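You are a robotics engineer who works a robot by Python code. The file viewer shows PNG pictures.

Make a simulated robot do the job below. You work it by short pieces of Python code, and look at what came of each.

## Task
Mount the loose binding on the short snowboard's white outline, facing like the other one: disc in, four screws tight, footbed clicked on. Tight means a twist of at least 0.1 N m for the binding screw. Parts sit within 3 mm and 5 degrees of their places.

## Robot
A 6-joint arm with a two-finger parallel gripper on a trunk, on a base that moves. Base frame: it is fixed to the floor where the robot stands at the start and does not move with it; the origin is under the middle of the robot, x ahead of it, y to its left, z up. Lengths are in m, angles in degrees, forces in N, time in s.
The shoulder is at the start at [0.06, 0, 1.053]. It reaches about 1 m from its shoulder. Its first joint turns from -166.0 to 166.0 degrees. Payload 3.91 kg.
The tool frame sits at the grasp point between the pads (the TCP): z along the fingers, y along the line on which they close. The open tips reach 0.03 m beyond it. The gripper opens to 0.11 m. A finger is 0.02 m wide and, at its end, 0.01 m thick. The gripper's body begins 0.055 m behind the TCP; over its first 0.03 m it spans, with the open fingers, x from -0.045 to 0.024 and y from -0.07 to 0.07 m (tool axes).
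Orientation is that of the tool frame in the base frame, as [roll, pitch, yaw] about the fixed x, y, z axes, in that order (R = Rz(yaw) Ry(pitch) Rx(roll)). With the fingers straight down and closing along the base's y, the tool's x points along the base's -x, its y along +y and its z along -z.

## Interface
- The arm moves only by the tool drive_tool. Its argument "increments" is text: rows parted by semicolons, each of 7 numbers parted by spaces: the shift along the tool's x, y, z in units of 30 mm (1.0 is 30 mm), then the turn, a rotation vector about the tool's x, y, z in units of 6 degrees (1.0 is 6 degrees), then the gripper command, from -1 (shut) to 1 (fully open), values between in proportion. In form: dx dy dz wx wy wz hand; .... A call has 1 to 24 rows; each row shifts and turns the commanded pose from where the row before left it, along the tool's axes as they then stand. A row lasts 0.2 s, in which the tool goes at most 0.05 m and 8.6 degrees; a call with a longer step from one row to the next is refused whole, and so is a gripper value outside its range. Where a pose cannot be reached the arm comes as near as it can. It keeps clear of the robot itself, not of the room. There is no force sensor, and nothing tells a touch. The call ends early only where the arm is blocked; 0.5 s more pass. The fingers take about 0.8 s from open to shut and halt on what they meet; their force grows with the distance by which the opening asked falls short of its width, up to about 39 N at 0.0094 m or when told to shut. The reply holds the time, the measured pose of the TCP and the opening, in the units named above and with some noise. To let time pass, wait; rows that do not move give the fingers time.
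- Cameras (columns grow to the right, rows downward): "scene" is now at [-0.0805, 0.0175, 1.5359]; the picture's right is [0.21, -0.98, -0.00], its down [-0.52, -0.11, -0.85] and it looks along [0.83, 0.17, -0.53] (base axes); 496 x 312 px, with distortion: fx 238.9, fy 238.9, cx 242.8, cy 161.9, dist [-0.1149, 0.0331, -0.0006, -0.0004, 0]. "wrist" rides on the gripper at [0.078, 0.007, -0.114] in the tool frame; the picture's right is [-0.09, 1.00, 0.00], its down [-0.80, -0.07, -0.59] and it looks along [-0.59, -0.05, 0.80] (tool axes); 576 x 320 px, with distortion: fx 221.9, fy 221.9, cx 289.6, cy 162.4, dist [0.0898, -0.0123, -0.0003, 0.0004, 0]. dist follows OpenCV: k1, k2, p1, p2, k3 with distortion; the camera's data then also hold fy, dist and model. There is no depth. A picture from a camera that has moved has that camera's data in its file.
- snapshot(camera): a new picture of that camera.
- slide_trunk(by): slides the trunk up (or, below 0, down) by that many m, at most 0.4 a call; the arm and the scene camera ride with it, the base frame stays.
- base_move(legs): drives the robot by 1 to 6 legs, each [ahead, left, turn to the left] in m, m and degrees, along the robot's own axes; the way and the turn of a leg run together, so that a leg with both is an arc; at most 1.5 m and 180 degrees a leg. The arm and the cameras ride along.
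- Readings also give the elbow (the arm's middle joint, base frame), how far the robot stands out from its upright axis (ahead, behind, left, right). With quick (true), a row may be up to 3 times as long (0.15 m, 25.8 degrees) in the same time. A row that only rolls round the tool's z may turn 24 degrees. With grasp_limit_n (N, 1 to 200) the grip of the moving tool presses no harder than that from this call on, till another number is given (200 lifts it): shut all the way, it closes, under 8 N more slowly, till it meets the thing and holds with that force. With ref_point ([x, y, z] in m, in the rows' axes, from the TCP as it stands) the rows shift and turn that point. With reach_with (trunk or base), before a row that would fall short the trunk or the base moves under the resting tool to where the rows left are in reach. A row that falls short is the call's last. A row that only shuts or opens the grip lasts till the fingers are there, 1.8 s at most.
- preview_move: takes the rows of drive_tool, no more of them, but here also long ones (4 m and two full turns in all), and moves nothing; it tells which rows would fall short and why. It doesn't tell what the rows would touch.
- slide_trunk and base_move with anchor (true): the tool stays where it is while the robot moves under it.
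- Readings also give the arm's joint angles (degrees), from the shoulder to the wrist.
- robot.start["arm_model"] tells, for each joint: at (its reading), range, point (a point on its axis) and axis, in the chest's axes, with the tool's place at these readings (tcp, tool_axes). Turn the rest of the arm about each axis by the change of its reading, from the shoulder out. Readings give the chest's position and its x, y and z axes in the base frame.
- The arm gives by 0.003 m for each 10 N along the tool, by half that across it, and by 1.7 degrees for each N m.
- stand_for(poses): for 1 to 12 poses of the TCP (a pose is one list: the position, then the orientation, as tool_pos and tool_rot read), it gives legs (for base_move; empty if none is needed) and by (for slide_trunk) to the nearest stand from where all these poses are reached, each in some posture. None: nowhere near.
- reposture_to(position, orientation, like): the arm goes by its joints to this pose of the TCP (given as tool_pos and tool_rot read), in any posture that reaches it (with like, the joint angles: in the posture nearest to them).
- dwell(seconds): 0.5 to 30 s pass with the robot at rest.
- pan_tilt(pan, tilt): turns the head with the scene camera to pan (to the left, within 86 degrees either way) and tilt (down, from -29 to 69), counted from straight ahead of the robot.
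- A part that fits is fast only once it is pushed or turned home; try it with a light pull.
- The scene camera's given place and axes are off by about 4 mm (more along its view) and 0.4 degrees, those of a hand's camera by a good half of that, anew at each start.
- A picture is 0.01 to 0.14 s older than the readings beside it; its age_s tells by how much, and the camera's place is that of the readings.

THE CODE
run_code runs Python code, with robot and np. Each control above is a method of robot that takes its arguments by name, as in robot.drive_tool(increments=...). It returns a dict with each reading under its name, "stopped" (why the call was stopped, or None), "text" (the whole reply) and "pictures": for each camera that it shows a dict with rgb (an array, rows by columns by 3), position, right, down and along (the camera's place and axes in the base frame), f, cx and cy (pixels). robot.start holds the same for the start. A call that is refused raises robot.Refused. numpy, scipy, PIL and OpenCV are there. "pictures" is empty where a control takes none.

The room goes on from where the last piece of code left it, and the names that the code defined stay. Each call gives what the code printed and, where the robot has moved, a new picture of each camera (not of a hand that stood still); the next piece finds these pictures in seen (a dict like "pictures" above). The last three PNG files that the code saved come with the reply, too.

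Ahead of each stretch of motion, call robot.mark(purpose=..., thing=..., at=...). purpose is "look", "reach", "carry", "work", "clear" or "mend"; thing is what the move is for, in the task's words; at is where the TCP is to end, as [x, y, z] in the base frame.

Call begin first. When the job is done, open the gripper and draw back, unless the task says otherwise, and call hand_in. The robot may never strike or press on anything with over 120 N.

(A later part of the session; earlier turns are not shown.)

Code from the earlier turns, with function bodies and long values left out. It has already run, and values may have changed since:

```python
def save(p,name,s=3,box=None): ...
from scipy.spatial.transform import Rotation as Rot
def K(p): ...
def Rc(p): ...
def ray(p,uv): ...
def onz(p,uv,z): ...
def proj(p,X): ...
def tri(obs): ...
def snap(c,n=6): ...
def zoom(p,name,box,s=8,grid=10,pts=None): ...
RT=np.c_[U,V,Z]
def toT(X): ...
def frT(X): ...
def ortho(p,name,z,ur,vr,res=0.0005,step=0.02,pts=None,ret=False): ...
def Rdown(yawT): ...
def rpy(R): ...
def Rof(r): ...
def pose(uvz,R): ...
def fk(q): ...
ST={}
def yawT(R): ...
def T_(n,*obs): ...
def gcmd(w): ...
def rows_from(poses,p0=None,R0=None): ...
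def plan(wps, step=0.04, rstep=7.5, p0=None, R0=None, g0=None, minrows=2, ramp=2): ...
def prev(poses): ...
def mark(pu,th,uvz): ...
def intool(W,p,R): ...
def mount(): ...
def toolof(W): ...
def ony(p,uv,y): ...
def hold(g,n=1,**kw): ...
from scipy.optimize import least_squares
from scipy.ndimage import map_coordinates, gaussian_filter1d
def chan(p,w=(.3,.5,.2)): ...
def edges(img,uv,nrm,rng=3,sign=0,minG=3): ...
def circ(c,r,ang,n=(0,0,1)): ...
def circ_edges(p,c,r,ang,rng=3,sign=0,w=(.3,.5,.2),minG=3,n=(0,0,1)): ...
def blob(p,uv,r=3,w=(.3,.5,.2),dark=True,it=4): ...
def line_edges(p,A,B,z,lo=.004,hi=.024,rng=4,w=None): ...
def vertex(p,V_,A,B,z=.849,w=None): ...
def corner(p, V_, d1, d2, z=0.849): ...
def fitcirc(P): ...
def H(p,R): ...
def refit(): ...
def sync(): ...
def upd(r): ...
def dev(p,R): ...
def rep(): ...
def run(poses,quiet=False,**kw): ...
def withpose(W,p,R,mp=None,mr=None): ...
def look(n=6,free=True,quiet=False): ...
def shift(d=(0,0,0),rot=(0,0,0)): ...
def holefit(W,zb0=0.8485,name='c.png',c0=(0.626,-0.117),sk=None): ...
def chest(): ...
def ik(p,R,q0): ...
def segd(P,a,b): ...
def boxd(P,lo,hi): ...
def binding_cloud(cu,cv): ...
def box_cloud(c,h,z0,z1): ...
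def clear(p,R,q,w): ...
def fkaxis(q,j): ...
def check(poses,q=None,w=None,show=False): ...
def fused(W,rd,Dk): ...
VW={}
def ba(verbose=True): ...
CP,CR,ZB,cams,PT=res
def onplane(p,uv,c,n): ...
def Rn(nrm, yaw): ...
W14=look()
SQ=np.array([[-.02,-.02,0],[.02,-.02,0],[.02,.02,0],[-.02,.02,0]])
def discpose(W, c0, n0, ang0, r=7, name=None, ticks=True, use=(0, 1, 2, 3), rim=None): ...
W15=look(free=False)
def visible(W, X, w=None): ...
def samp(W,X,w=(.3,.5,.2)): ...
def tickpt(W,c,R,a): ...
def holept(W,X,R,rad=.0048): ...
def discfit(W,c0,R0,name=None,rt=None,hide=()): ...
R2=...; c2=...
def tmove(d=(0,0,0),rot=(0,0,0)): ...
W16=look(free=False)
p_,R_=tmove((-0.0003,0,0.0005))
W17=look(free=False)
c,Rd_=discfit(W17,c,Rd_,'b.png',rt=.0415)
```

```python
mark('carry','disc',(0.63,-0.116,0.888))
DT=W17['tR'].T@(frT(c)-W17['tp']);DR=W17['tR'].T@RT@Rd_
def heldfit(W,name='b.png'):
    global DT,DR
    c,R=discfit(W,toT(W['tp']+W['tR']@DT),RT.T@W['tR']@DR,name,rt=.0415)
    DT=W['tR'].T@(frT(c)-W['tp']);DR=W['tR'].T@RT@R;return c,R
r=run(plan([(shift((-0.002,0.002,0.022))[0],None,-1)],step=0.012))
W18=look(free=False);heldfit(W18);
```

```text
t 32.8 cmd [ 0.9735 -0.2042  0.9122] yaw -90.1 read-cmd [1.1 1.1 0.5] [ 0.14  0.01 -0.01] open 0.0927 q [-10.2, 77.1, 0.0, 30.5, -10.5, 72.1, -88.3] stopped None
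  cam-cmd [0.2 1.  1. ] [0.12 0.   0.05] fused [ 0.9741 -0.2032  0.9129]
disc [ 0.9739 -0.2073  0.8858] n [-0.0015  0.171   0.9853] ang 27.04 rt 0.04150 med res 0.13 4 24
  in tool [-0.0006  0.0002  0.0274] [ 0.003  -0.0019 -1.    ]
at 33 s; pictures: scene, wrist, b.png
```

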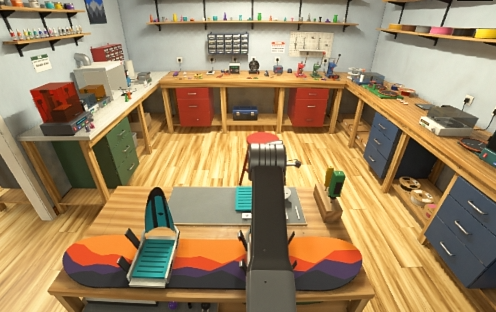

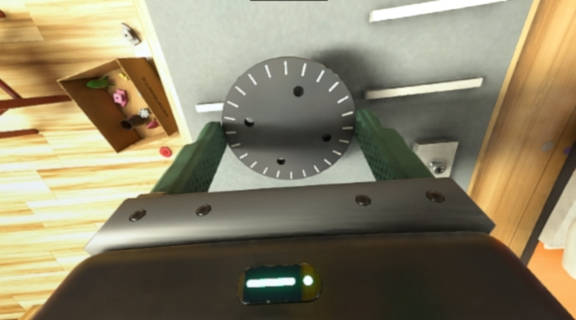

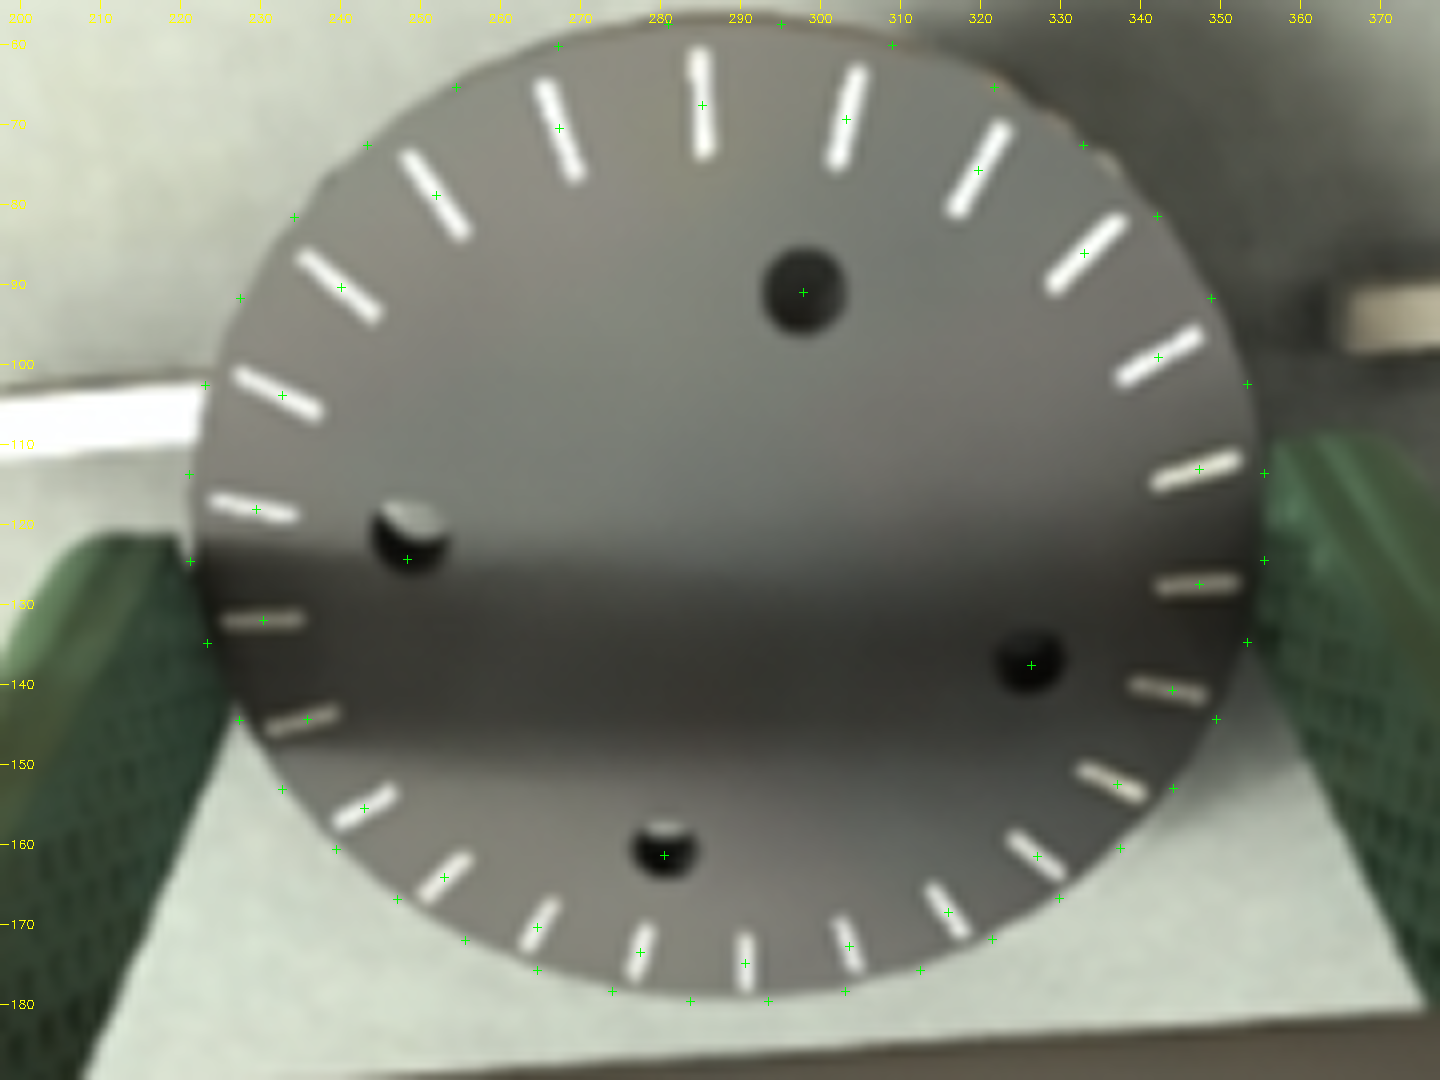

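```python
DT=W17['tR'].T@(frT(np.array([0.9764,-0.2089,0.8638]))-W17['tp'])*0+np.array([-0.0006,0.0002,0.0275])
def Rz(a): return Rot.from_euler('z',a,degrees=True).as_matrix()
RD=RT@Rz(0.45)@DR.T;print(yawT(RD),toT(RD[:,2]))
IC=np.array([0.6295,-0.1162,0.8496])
tp=IC+[0,0,0.008]-toT(RD@DT);print(tp)
pl=plan([((0.955,-0.205,1.03),Rn((0,.08,1),266),-1),((0.86,-0.185,1.135),Rdown(256),-1),((0.72,-0.145,1.14),Rdown(247),-1),((0.635,-0.118,1.07),RD,-1),((tp[0],tp[1],0.985),RD,-1)],step=0.036,ramp=3)
check(pl,w=.093);print(len(pl));r=run(pl)
W19=look();save(W19,'a.png',3);heldfit(W19,None);
```

```text
-116.97992512046342 [ 0.0003 -0.0035 -1.    ]
[ 0.6294 -0.1167  0.8851]
clearance {'bind': ('fing', 0.043, 18), 'other': ('body', 0.256, 18), 'green': ('cam', 0.111, 1), 'yellow': ('cam', 0.116, 0)} end q [-16.1  34.2   0.  106.5  -0.3  39.2 -58.5]
19
t 36.9 cmd [ 0.6294 -0.1167  0.985 ] yaw -117.0 read-cmd [ 0.7  0.7 -1.5] [-0.07 -0.07  0.18] open 0.0927 q [-16.5, 34.3, 0.0, 106.5, -0.5, 39.1, -58.1] stopped None
  cam-cmd [ 0.4  1.7 -0.2] [-0.07 -0.02  0.12] fused [ 0.6298 -0.1159  0.9844]
disc [ 0.6298 -0.1155  0.9572] n [0.0019 0.0061 1.    ] ang 0.57 rt 0.04150 med res 0.11 4 24
  in tool [-0.0005  0.0003  0.0272] [-0.0026 -0.0019 -1.    ]
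at 37 s; pictures: scene, wrist, a.png
```

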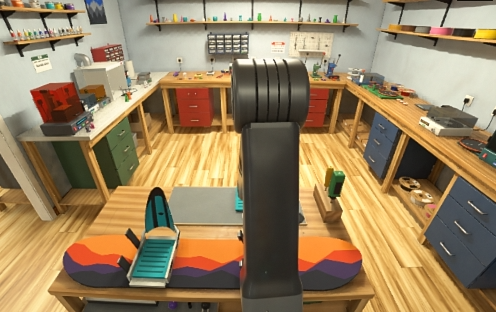

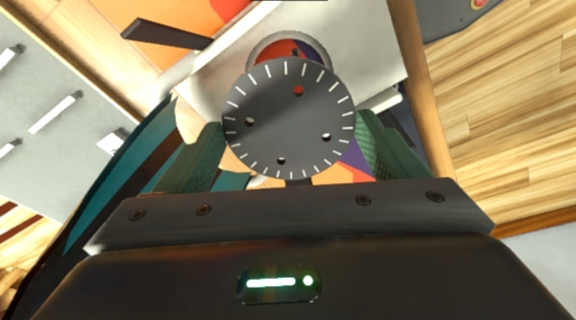

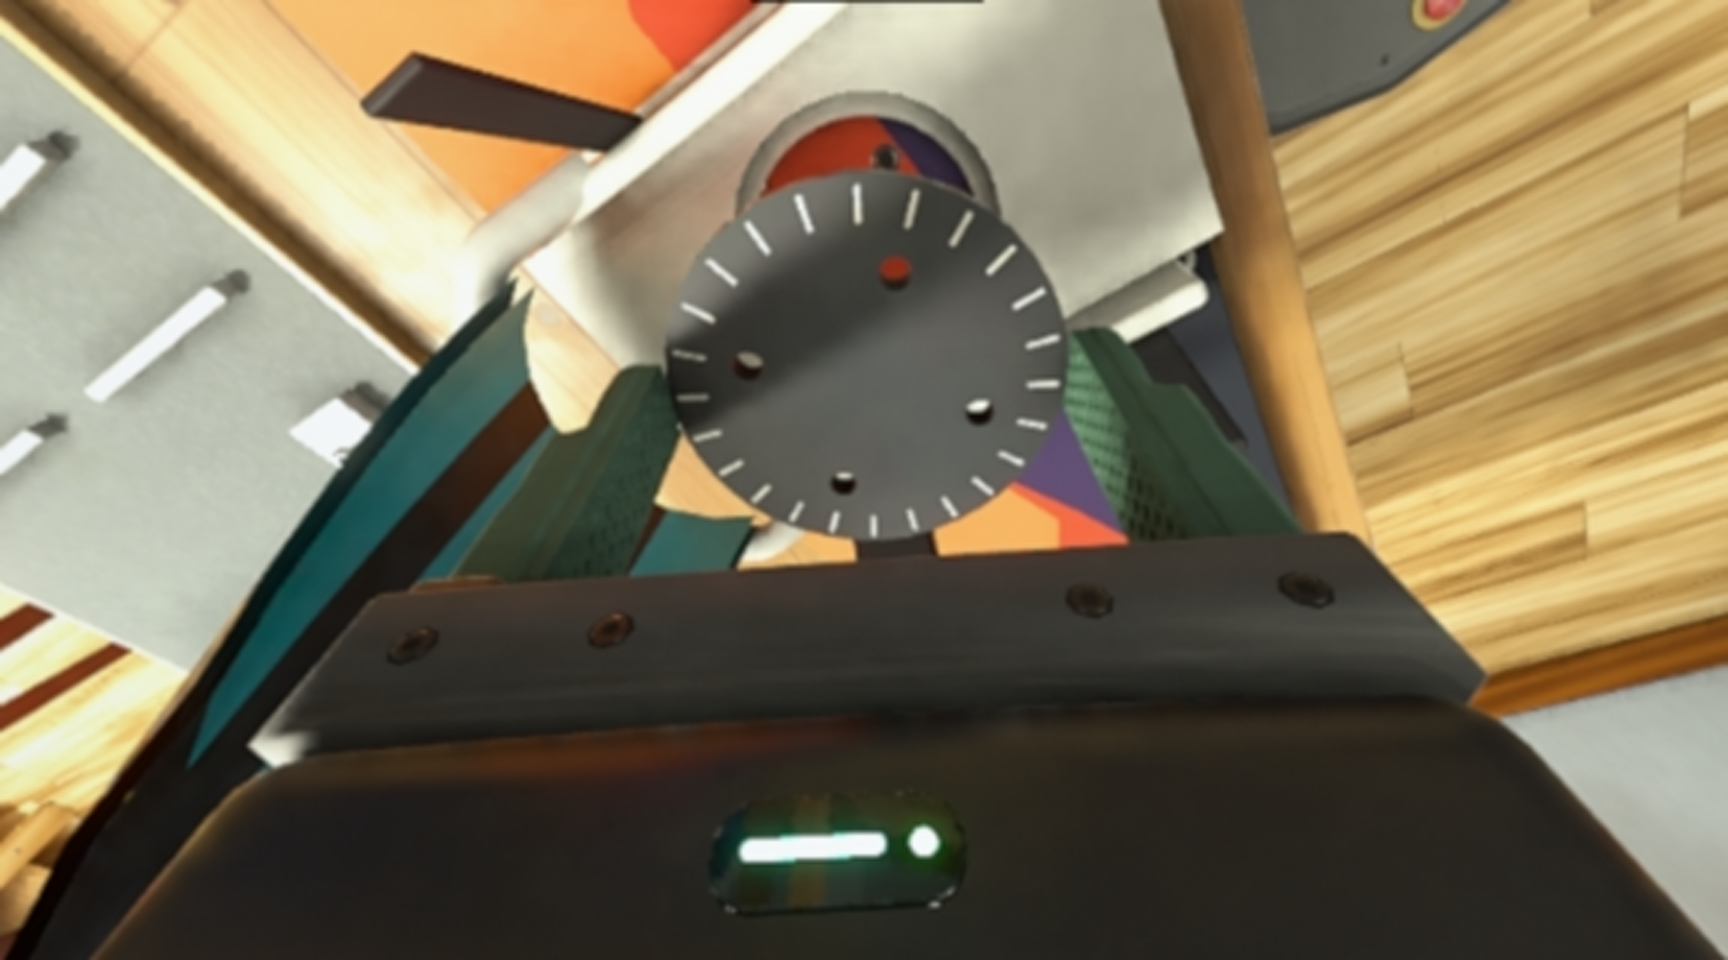

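```python
W=W19
q=holept(W,IC+[-.02,-.02,0],np.eye(3),.0045);print('insert',toT(onz(W,q,IC[2])),'expected',PT['I2'])
Ea=circ_edges(W,IC+[0,-.0008,.004],0.04,np.r_[190:300:3],3,1,w=(0,.5,.5));Eo=circ_edges(W,IC+[0,-.0008,.008],0.0475,np.r_[175:312:3],3,1,minG=1.5)
def fitc(P,r):
    s=least_squares(lambda x:np.linalg.norm(P[:,:2]-x,axis=1)-r,IC[:2],loss='soft_l1',f_scale=.0002);return s.x,np.round(np.std(s.fun)*1e3,2)
print(fitc(toT(onz(W,Ea,IC[2]+.004)),.0402),fitc(toT(onz(W,Eo,IC[2]+.008)),.0476),fitcirc(toT(onz(W,Eo,IC[2]+.008))))
zoom(W,'a.png',(235,20,345,90),14,10,np.r_[Ea,Eo,[q]])
ortho(W,'o1.png',0.8576,(0.5,0.76),(-0.22,-0.02),0.0002,0.02);
W=VW[12];Eo12=circ_edges(W,IC+[0,-.0008,.008],0.0475,np.r_[0:360:4],2,1);print(fitcirc(toT(onz(W,Eo12,IC[2]+.008))))
```

```text
insert [ 0.6093 -0.1374  0.8496] expected [ 0.6099 -0.1363  0.8497]
(array([ 0.6291, -0.1171]), np.float64(0.11)) (array([ 0.6293, -0.1168]), np.float64(0.16)) (array([ 0.629 , -0.1172,  0.0472]), np.float64(0.0001301526624481866))
(array([ 0.6297, -0.1169,  0.0474]), np.float64(0.0003192865385433011))
at 37 s; pictures: a.png, o1.png
```

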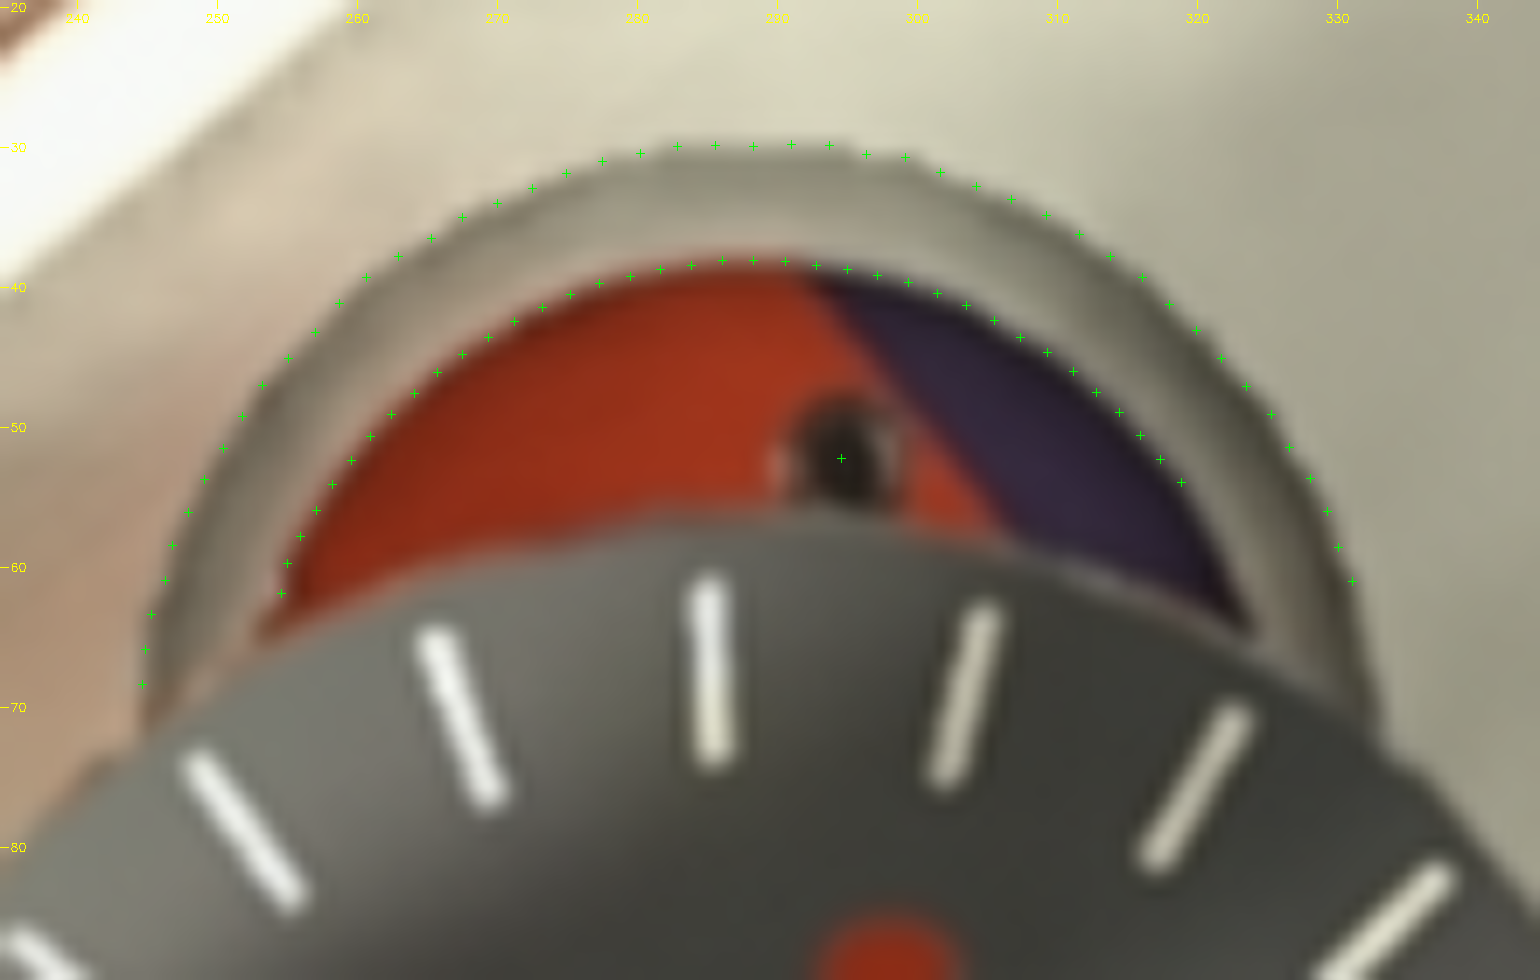

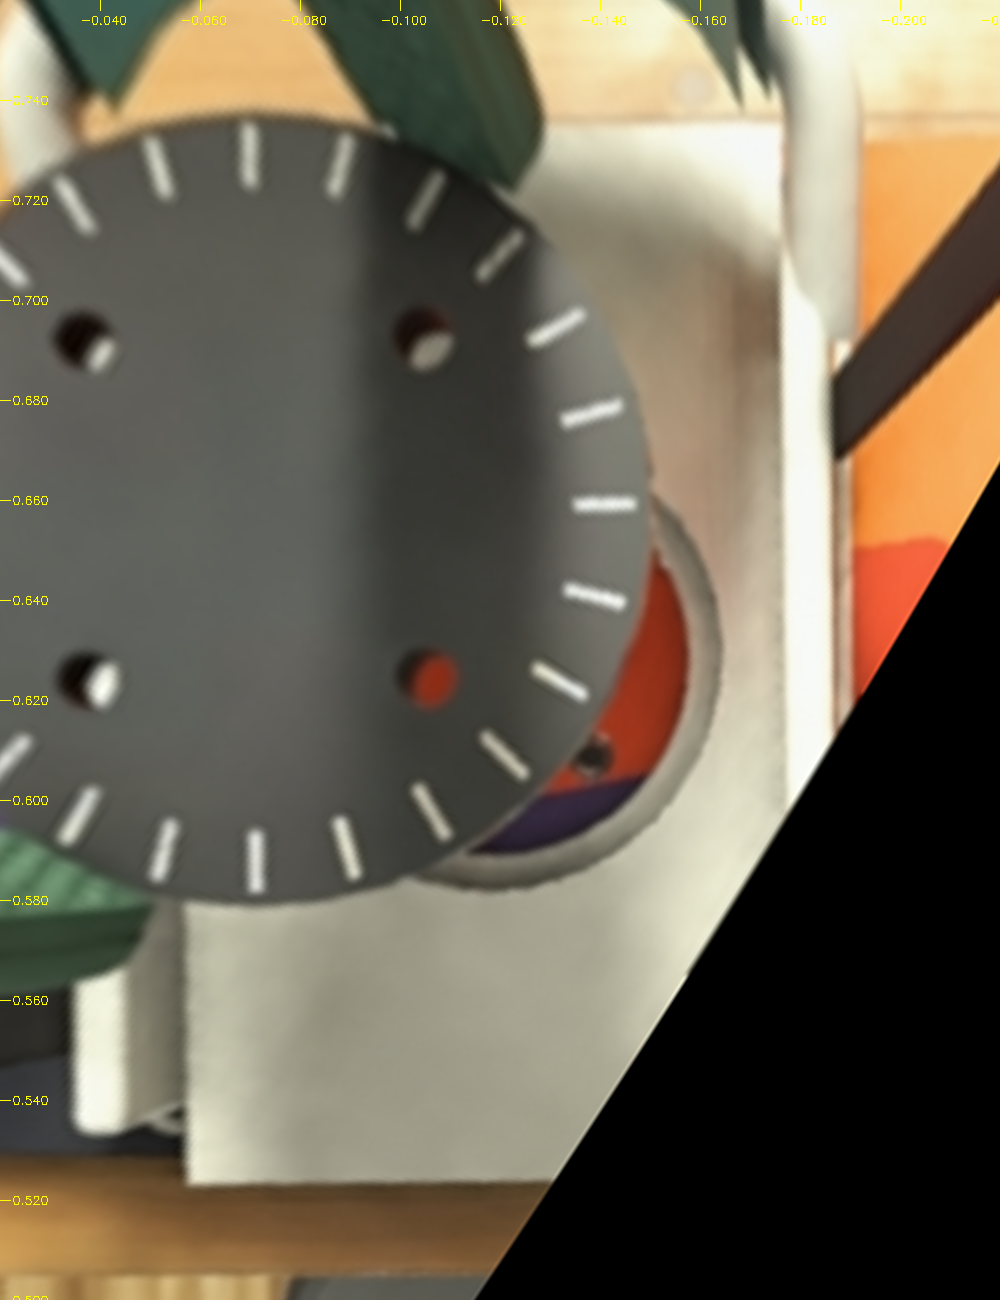

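```python
pl=plan([(*shift((-0.0005,-0.0014,-0.05),(0.2,-0.1,-0.1)),-1),(*shift((-0.0005,-0.0014,-0.0895),(0.2,-0.1,-0.1)),-1)],step=0.024)
check(pl,w=.093);r=run(pl)
W20=look();save(W20,'a.png',3);c,Rd_=heldfit(W20,None)
Eo=circ_edges(W20,(0.6293,-0.117,0.8576),0.0475,np.r_[195:290:3],2,1,minG=1.5)
print(fitc(toT(onz(W20,Eo,0.8576)),.0474))
zoom(W20,'b.png',(215,45,365,125),10,10,Eo)
ortho(W20,'o1.png',0.8576,(0.5,0.76),(-0.22,-0.02),0.0002,0.02);
```

```text
clearance {'bind': ('fing', 0.023, 3), 'other': ('wrist', 0.232, 4), 'green': ('body2', 0.289, 0), 'yellow': ('body2', 0.363, 1)} end q [-16.   46.8   0.  107.6   0.1  25.5 -58.8]
t 38.3 cmd [ 0.6289 -0.1181  0.8955] yaw -117.1 read-cmd [ 1.  -0.1  0.6] [-0.18 -0.01  0.28] open 0.0927 q [-16.3, 46.9, 0.0, 107.8, -0.8, 25.2, -58.0] stopped None
  cam-cmd [-0.6  0.5  0.3] [-0.3   0.03  0.28] fused [ 0.629  -0.118   0.8958]
disc [ 0.6291 -0.1175  0.8686] n [0.0013 0.0015 1.    ] ang 0.60 rt 0.04150 med res 0.12 4 24
  in tool [-0.0005  0.0003  0.0272] [ 0.0007 -0.004  -1.    ]
(array([ 0.629 , -0.1173]), np.float64(0.11))
at 38 s; pictures: scene, wrist, a.png, b.png, o1.png
```

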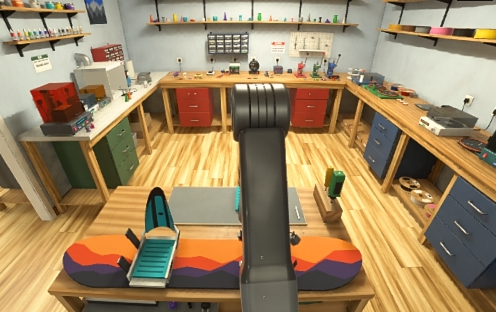

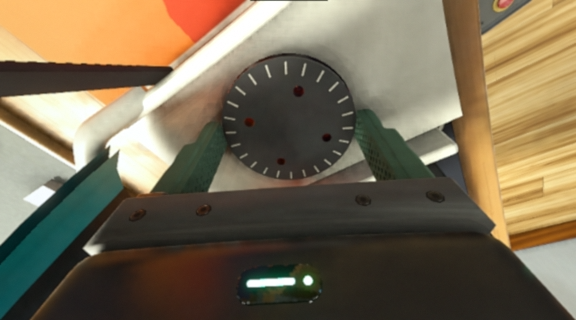

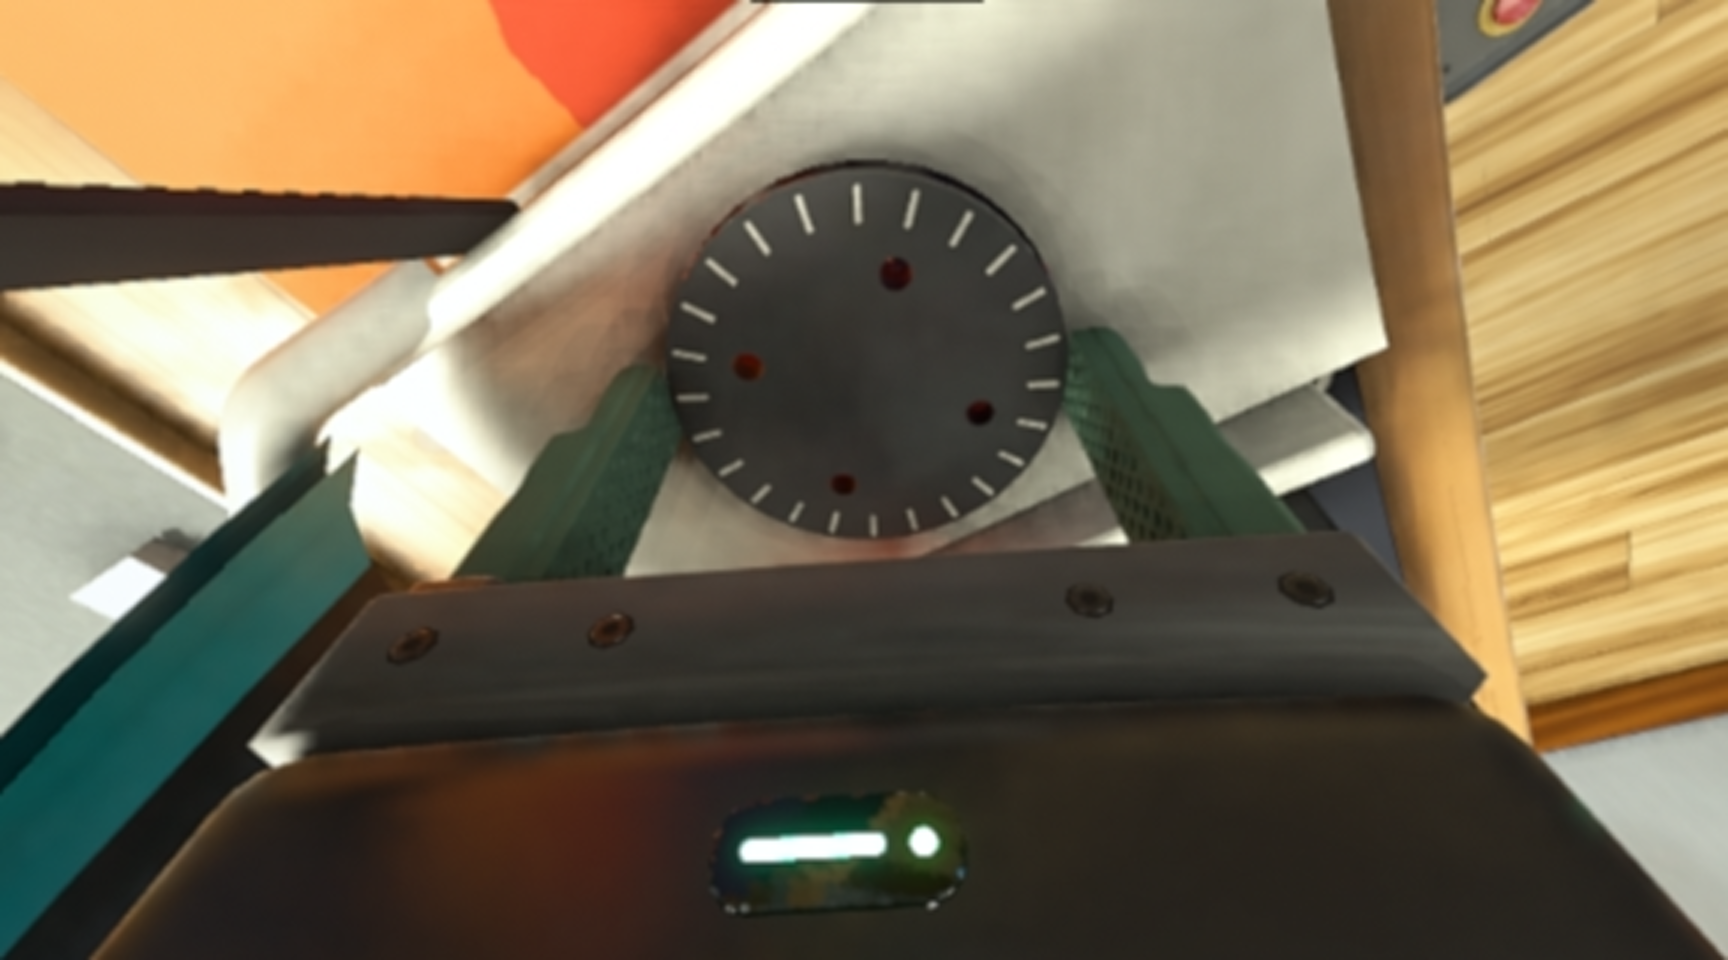

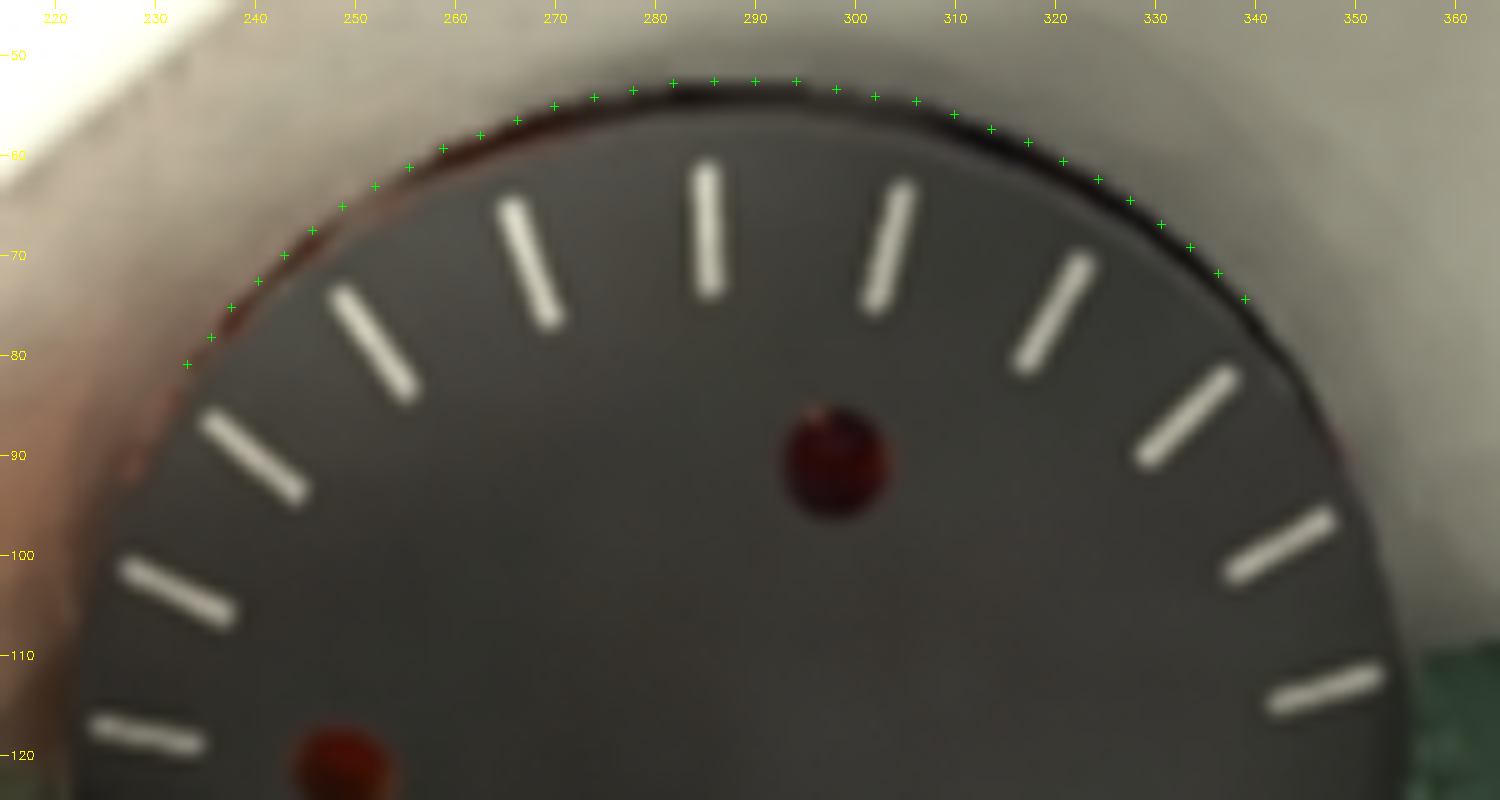

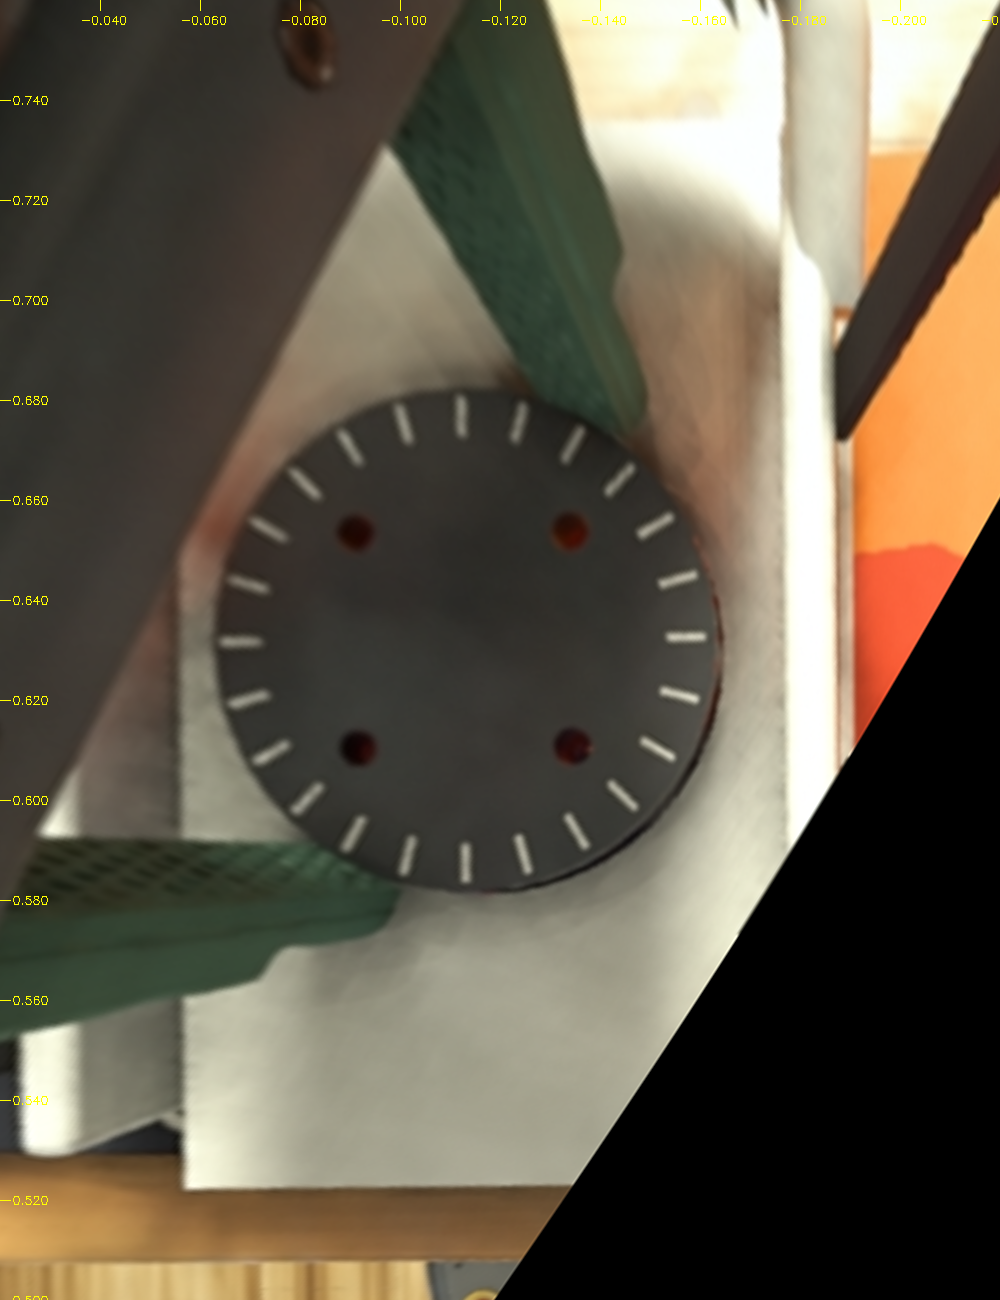

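```python
r=run(plan([(*shift((-0.0001,0.0001,-0.0078),(0.1,0,-0.1)),-1)],step=0.003))
W21=look(free=False);c,Rd_=heldfit(W21,None)
zoom(W21,'b.png',(200,40,380,190),8,10)
ortho(W21,'o1.png',0.859,(0.5,0.76),(-0.22,-0.02),0.0002,0.02);
```

```text
t 39.3 cmd [ 0.6288 -0.118   0.8877] yaw -117.2 read-cmd [1.5 0.8 0.6] [-0.01  0.07 -0.12] open 0.0927 q [-16.1, 47.9, 0.0, 107.3, 0.3, 24.7, -58.7] stopped None
  cam-cmd [0.8 1.2 1.8] [0.08 0.07 0.03] fused [ 0.63   -0.117   0.8889]
disc [ 0.63   -0.1164  0.8615] n [-0.0131 -0.0374  0.9992] ang 0.26 rt 0.04150 med res 0.1 4 24
  in tool [-0.0005  0.0003  0.0274] [ 0.0366 -0.005  -0.9993]
at 39 s; pictures: scene, wrist, b.png, o1.png
```

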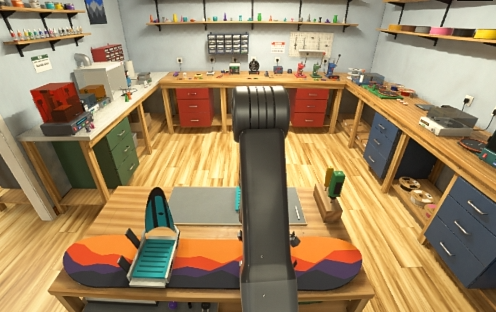

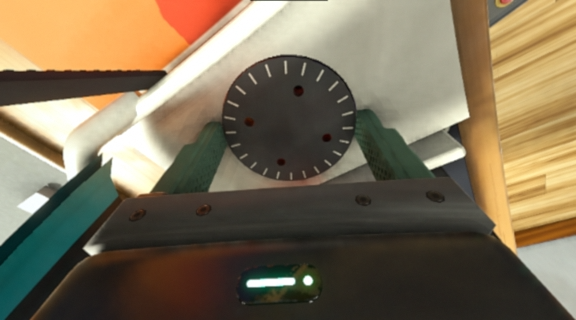

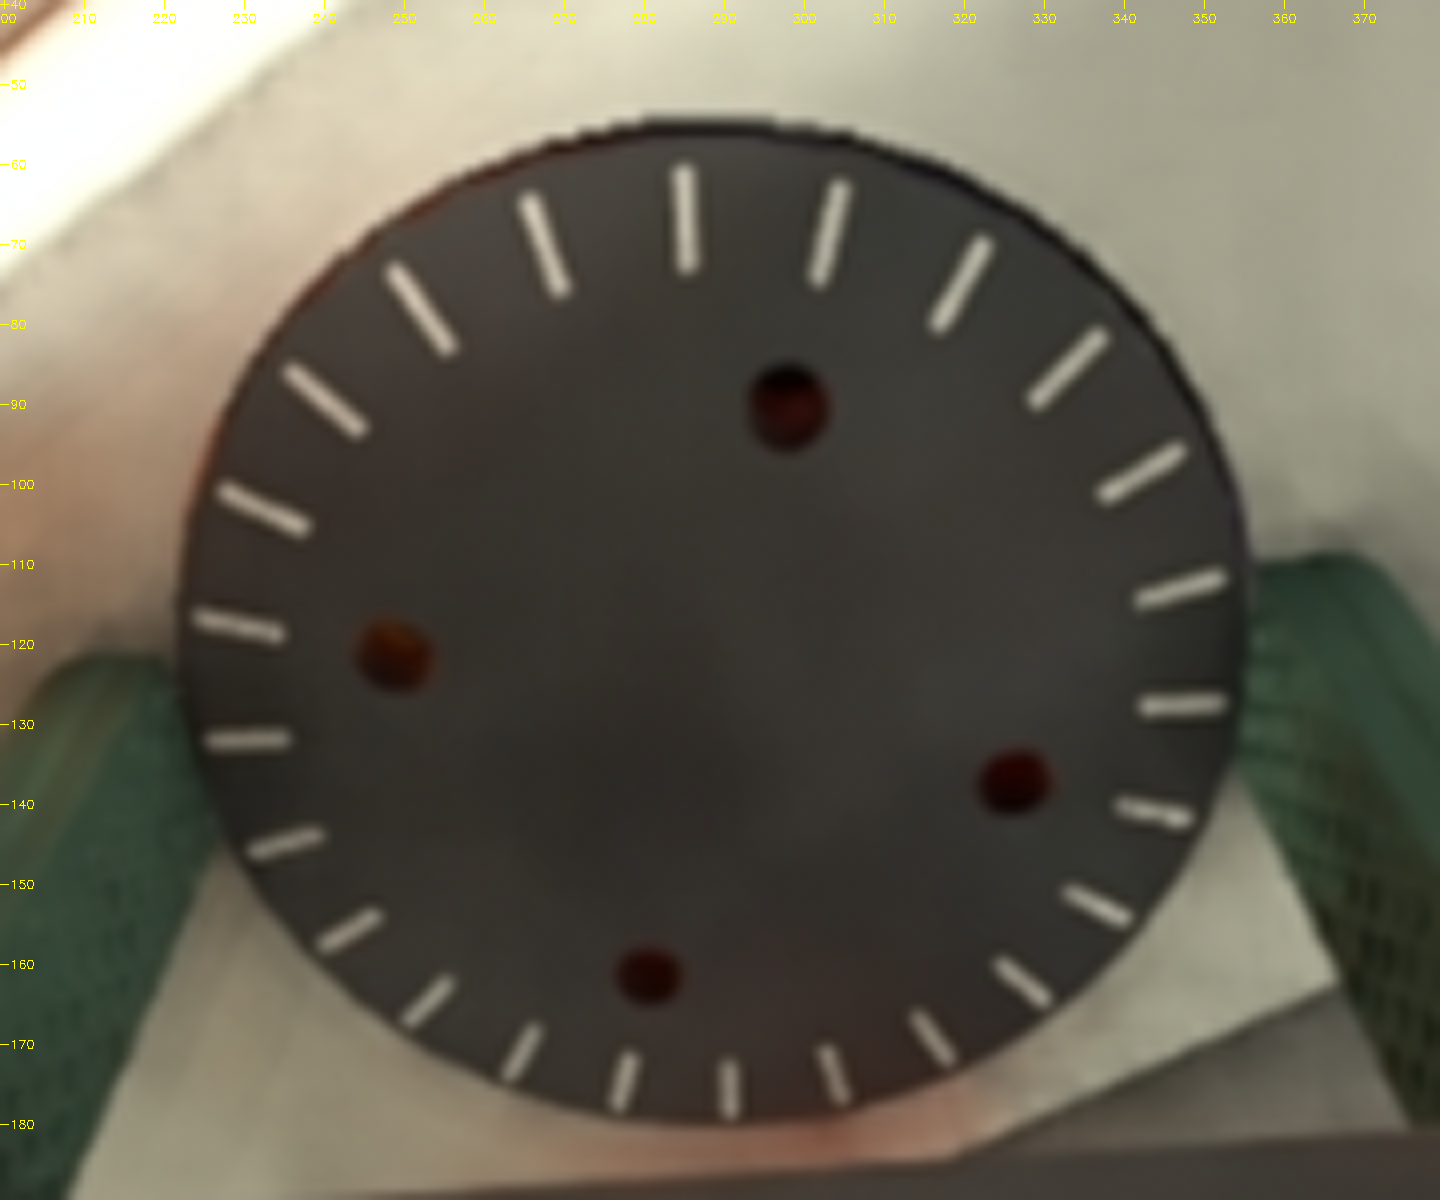

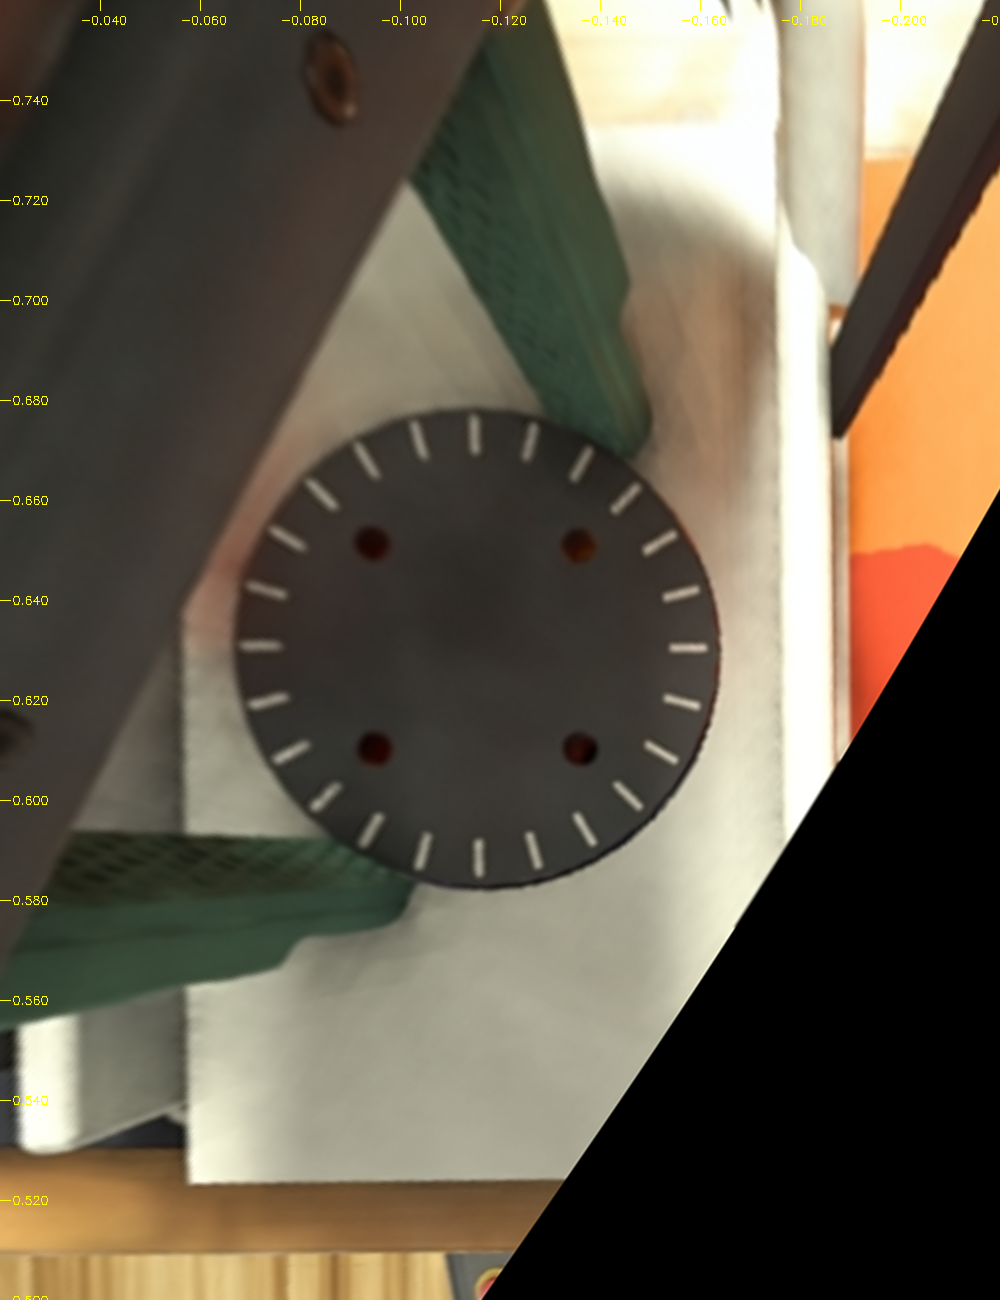

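```python
Eo=circ_edges(W21,(0.6293,-0.117,0.859),0.0475,np.r_[190:305:3],2,1,minG=1.5)
for z in (0.858,0.8593,0.860): print(z,fitc(toT(onz(W21,Eo,z)),.0474),fitcirc(toT(onz(W21,Eo,z)))[0])
def line_fit(W,A,B,z,rng=3,sign=0,w=(.3,.5,.2),n=25):
    A=np.r_[A,z];B=np.r_[B,z];X=A+np.linspace(0,1,n)[:,None]*(B-A);d=(B-A)/np.linalg.norm(B-A)
    uv=proj(W,frT(X));t=proj(W,frT(X+d*.001))-uv;t/=np.linalg.norm(t,axis=1,keepdims=True);nr=np.c_[t[:,1],-t[:,0]]
    e,g=edges(chan(W,w),uv,nr,rng,sign,1.5);e=e[~np.isnan(e[:,0])];P=toT(onz(W,e,z))[:,:2];c=P.mean(0);u,s,vt=np.linalg.svd(P-c);dd=vt[0]*np.sign(vt[0]@d[:2])
    return c,np.round(np.degrees(np.arctan2(dd[1],dd[0])),2),np.round(s[1]/np.sqrt(len(P))*1e3,2)
for W,z in ((W19,.859),(W20,.859),(W21,.8593)):
    print(line_fit(W,(0.524,-0.062),(0.524,-0.125),z),line_fit(W,(0.735,-0.145),(0.735,-0.17),z),line_fit(W,(0.526,-0.058),(0.555,-0.058),z))
```

```text
0.858 (array([ 0.6295, -0.1166]), np.float64(0.07)) [ 0.6296 -0.1164  0.0476]
0.8593 (array([ 0.6293, -0.1167]), np.float64(0.08)) [ 0.6292 -0.117   0.0471]
0.86 (array([ 0.6293, -0.1168]), np.float64(0.1)) [ 0.629  -0.1173  0.0469]
(array([ 0.5239, -0.0935]), np.float64(-89.46), np.float64(0.06)) (array([ 0.7346, -0.1575]), np.float64(-87.09), np.float64(0.74)) (array([ 0.5405, -0.0581]), np.float64(-0.37), np.float64(0.1))
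(array([ 0.5233, -0.0932]), np.float64(-89.44), np.float64(0.03)) (array([ 0.7351, -0.1559]), np.float64(-84.85), np.float64(0.67)) (array([ 0.5405, -0.0579]), np.float64(0.07), np.float64(0.09))
(array([ 0.5239, -0.0935]), np.float64(-89.38), np.float64(0.03)) (array([ 0.7353, -0.1553]), np.float64(-84.51), np.float64(0.59)) (array([ 0.5405, -0.0577]), np.float64(0.14), np.float64(0.09))
at 39 s; pictures: none, as the robot has not moved
```

```python
r=run(plan([(*shift((-0.0009,-0.0007,0.0),(0,0,0.2)),-1)],step=0.003))
W22=look(free=False);c,Rd_=heldfit(W22,None)
Eo=circ_edges(W22,(0.6293,-0.117,0.859),0.0475,np.r_[190:305:3],2,1,minG=1.5);print(fitc(toT(onz(W22,Eo,.8593)),.0474))
W=W22;z=.8593;print(line_fit(W,(0.524,-0.062),(0.524,-0.125),z),line_fit(W,(0.526,-0.058),(0.555,-0.058),z))
zoom(W22,'b.png',(200,40,380,190),8,10)
```

```text
t 39.9 cmd [ 0.6279 -0.1187  0.8877] yaw -117.0 read-cmd [1.2 2.5 1. ] [-0.01  0.07  0.18] open 0.0927 q [-16.1, 47.9, 0.0, 107.5, 0.2, 24.5, -59.1] stopped None
  cam-cmd [1.9 2.  1.8] [0.01 0.03 0.24] fused [ 0.6294 -0.1165  0.8891]
disc [ 0.6294 -0.1159  0.8618] n [-0.0128 -0.0359  0.9993] ang 0.70 rt 0.04150 med res 0.07 4 24
  in tool [-0.0004  0.0002  0.0273] [ 0.0357 -0.0051 -0.9994]
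(array([ 0.6293, -0.1162]), np.float64(0.09))
(array([ 0.524 , -0.0935]), np.float64(-89.24), np.float64(0.04)) (array([ 0.5405, -0.0577]), np.float64(0.4), np.float64(0.1))
at 40 s; pictures: scene, wrist, b.png
```

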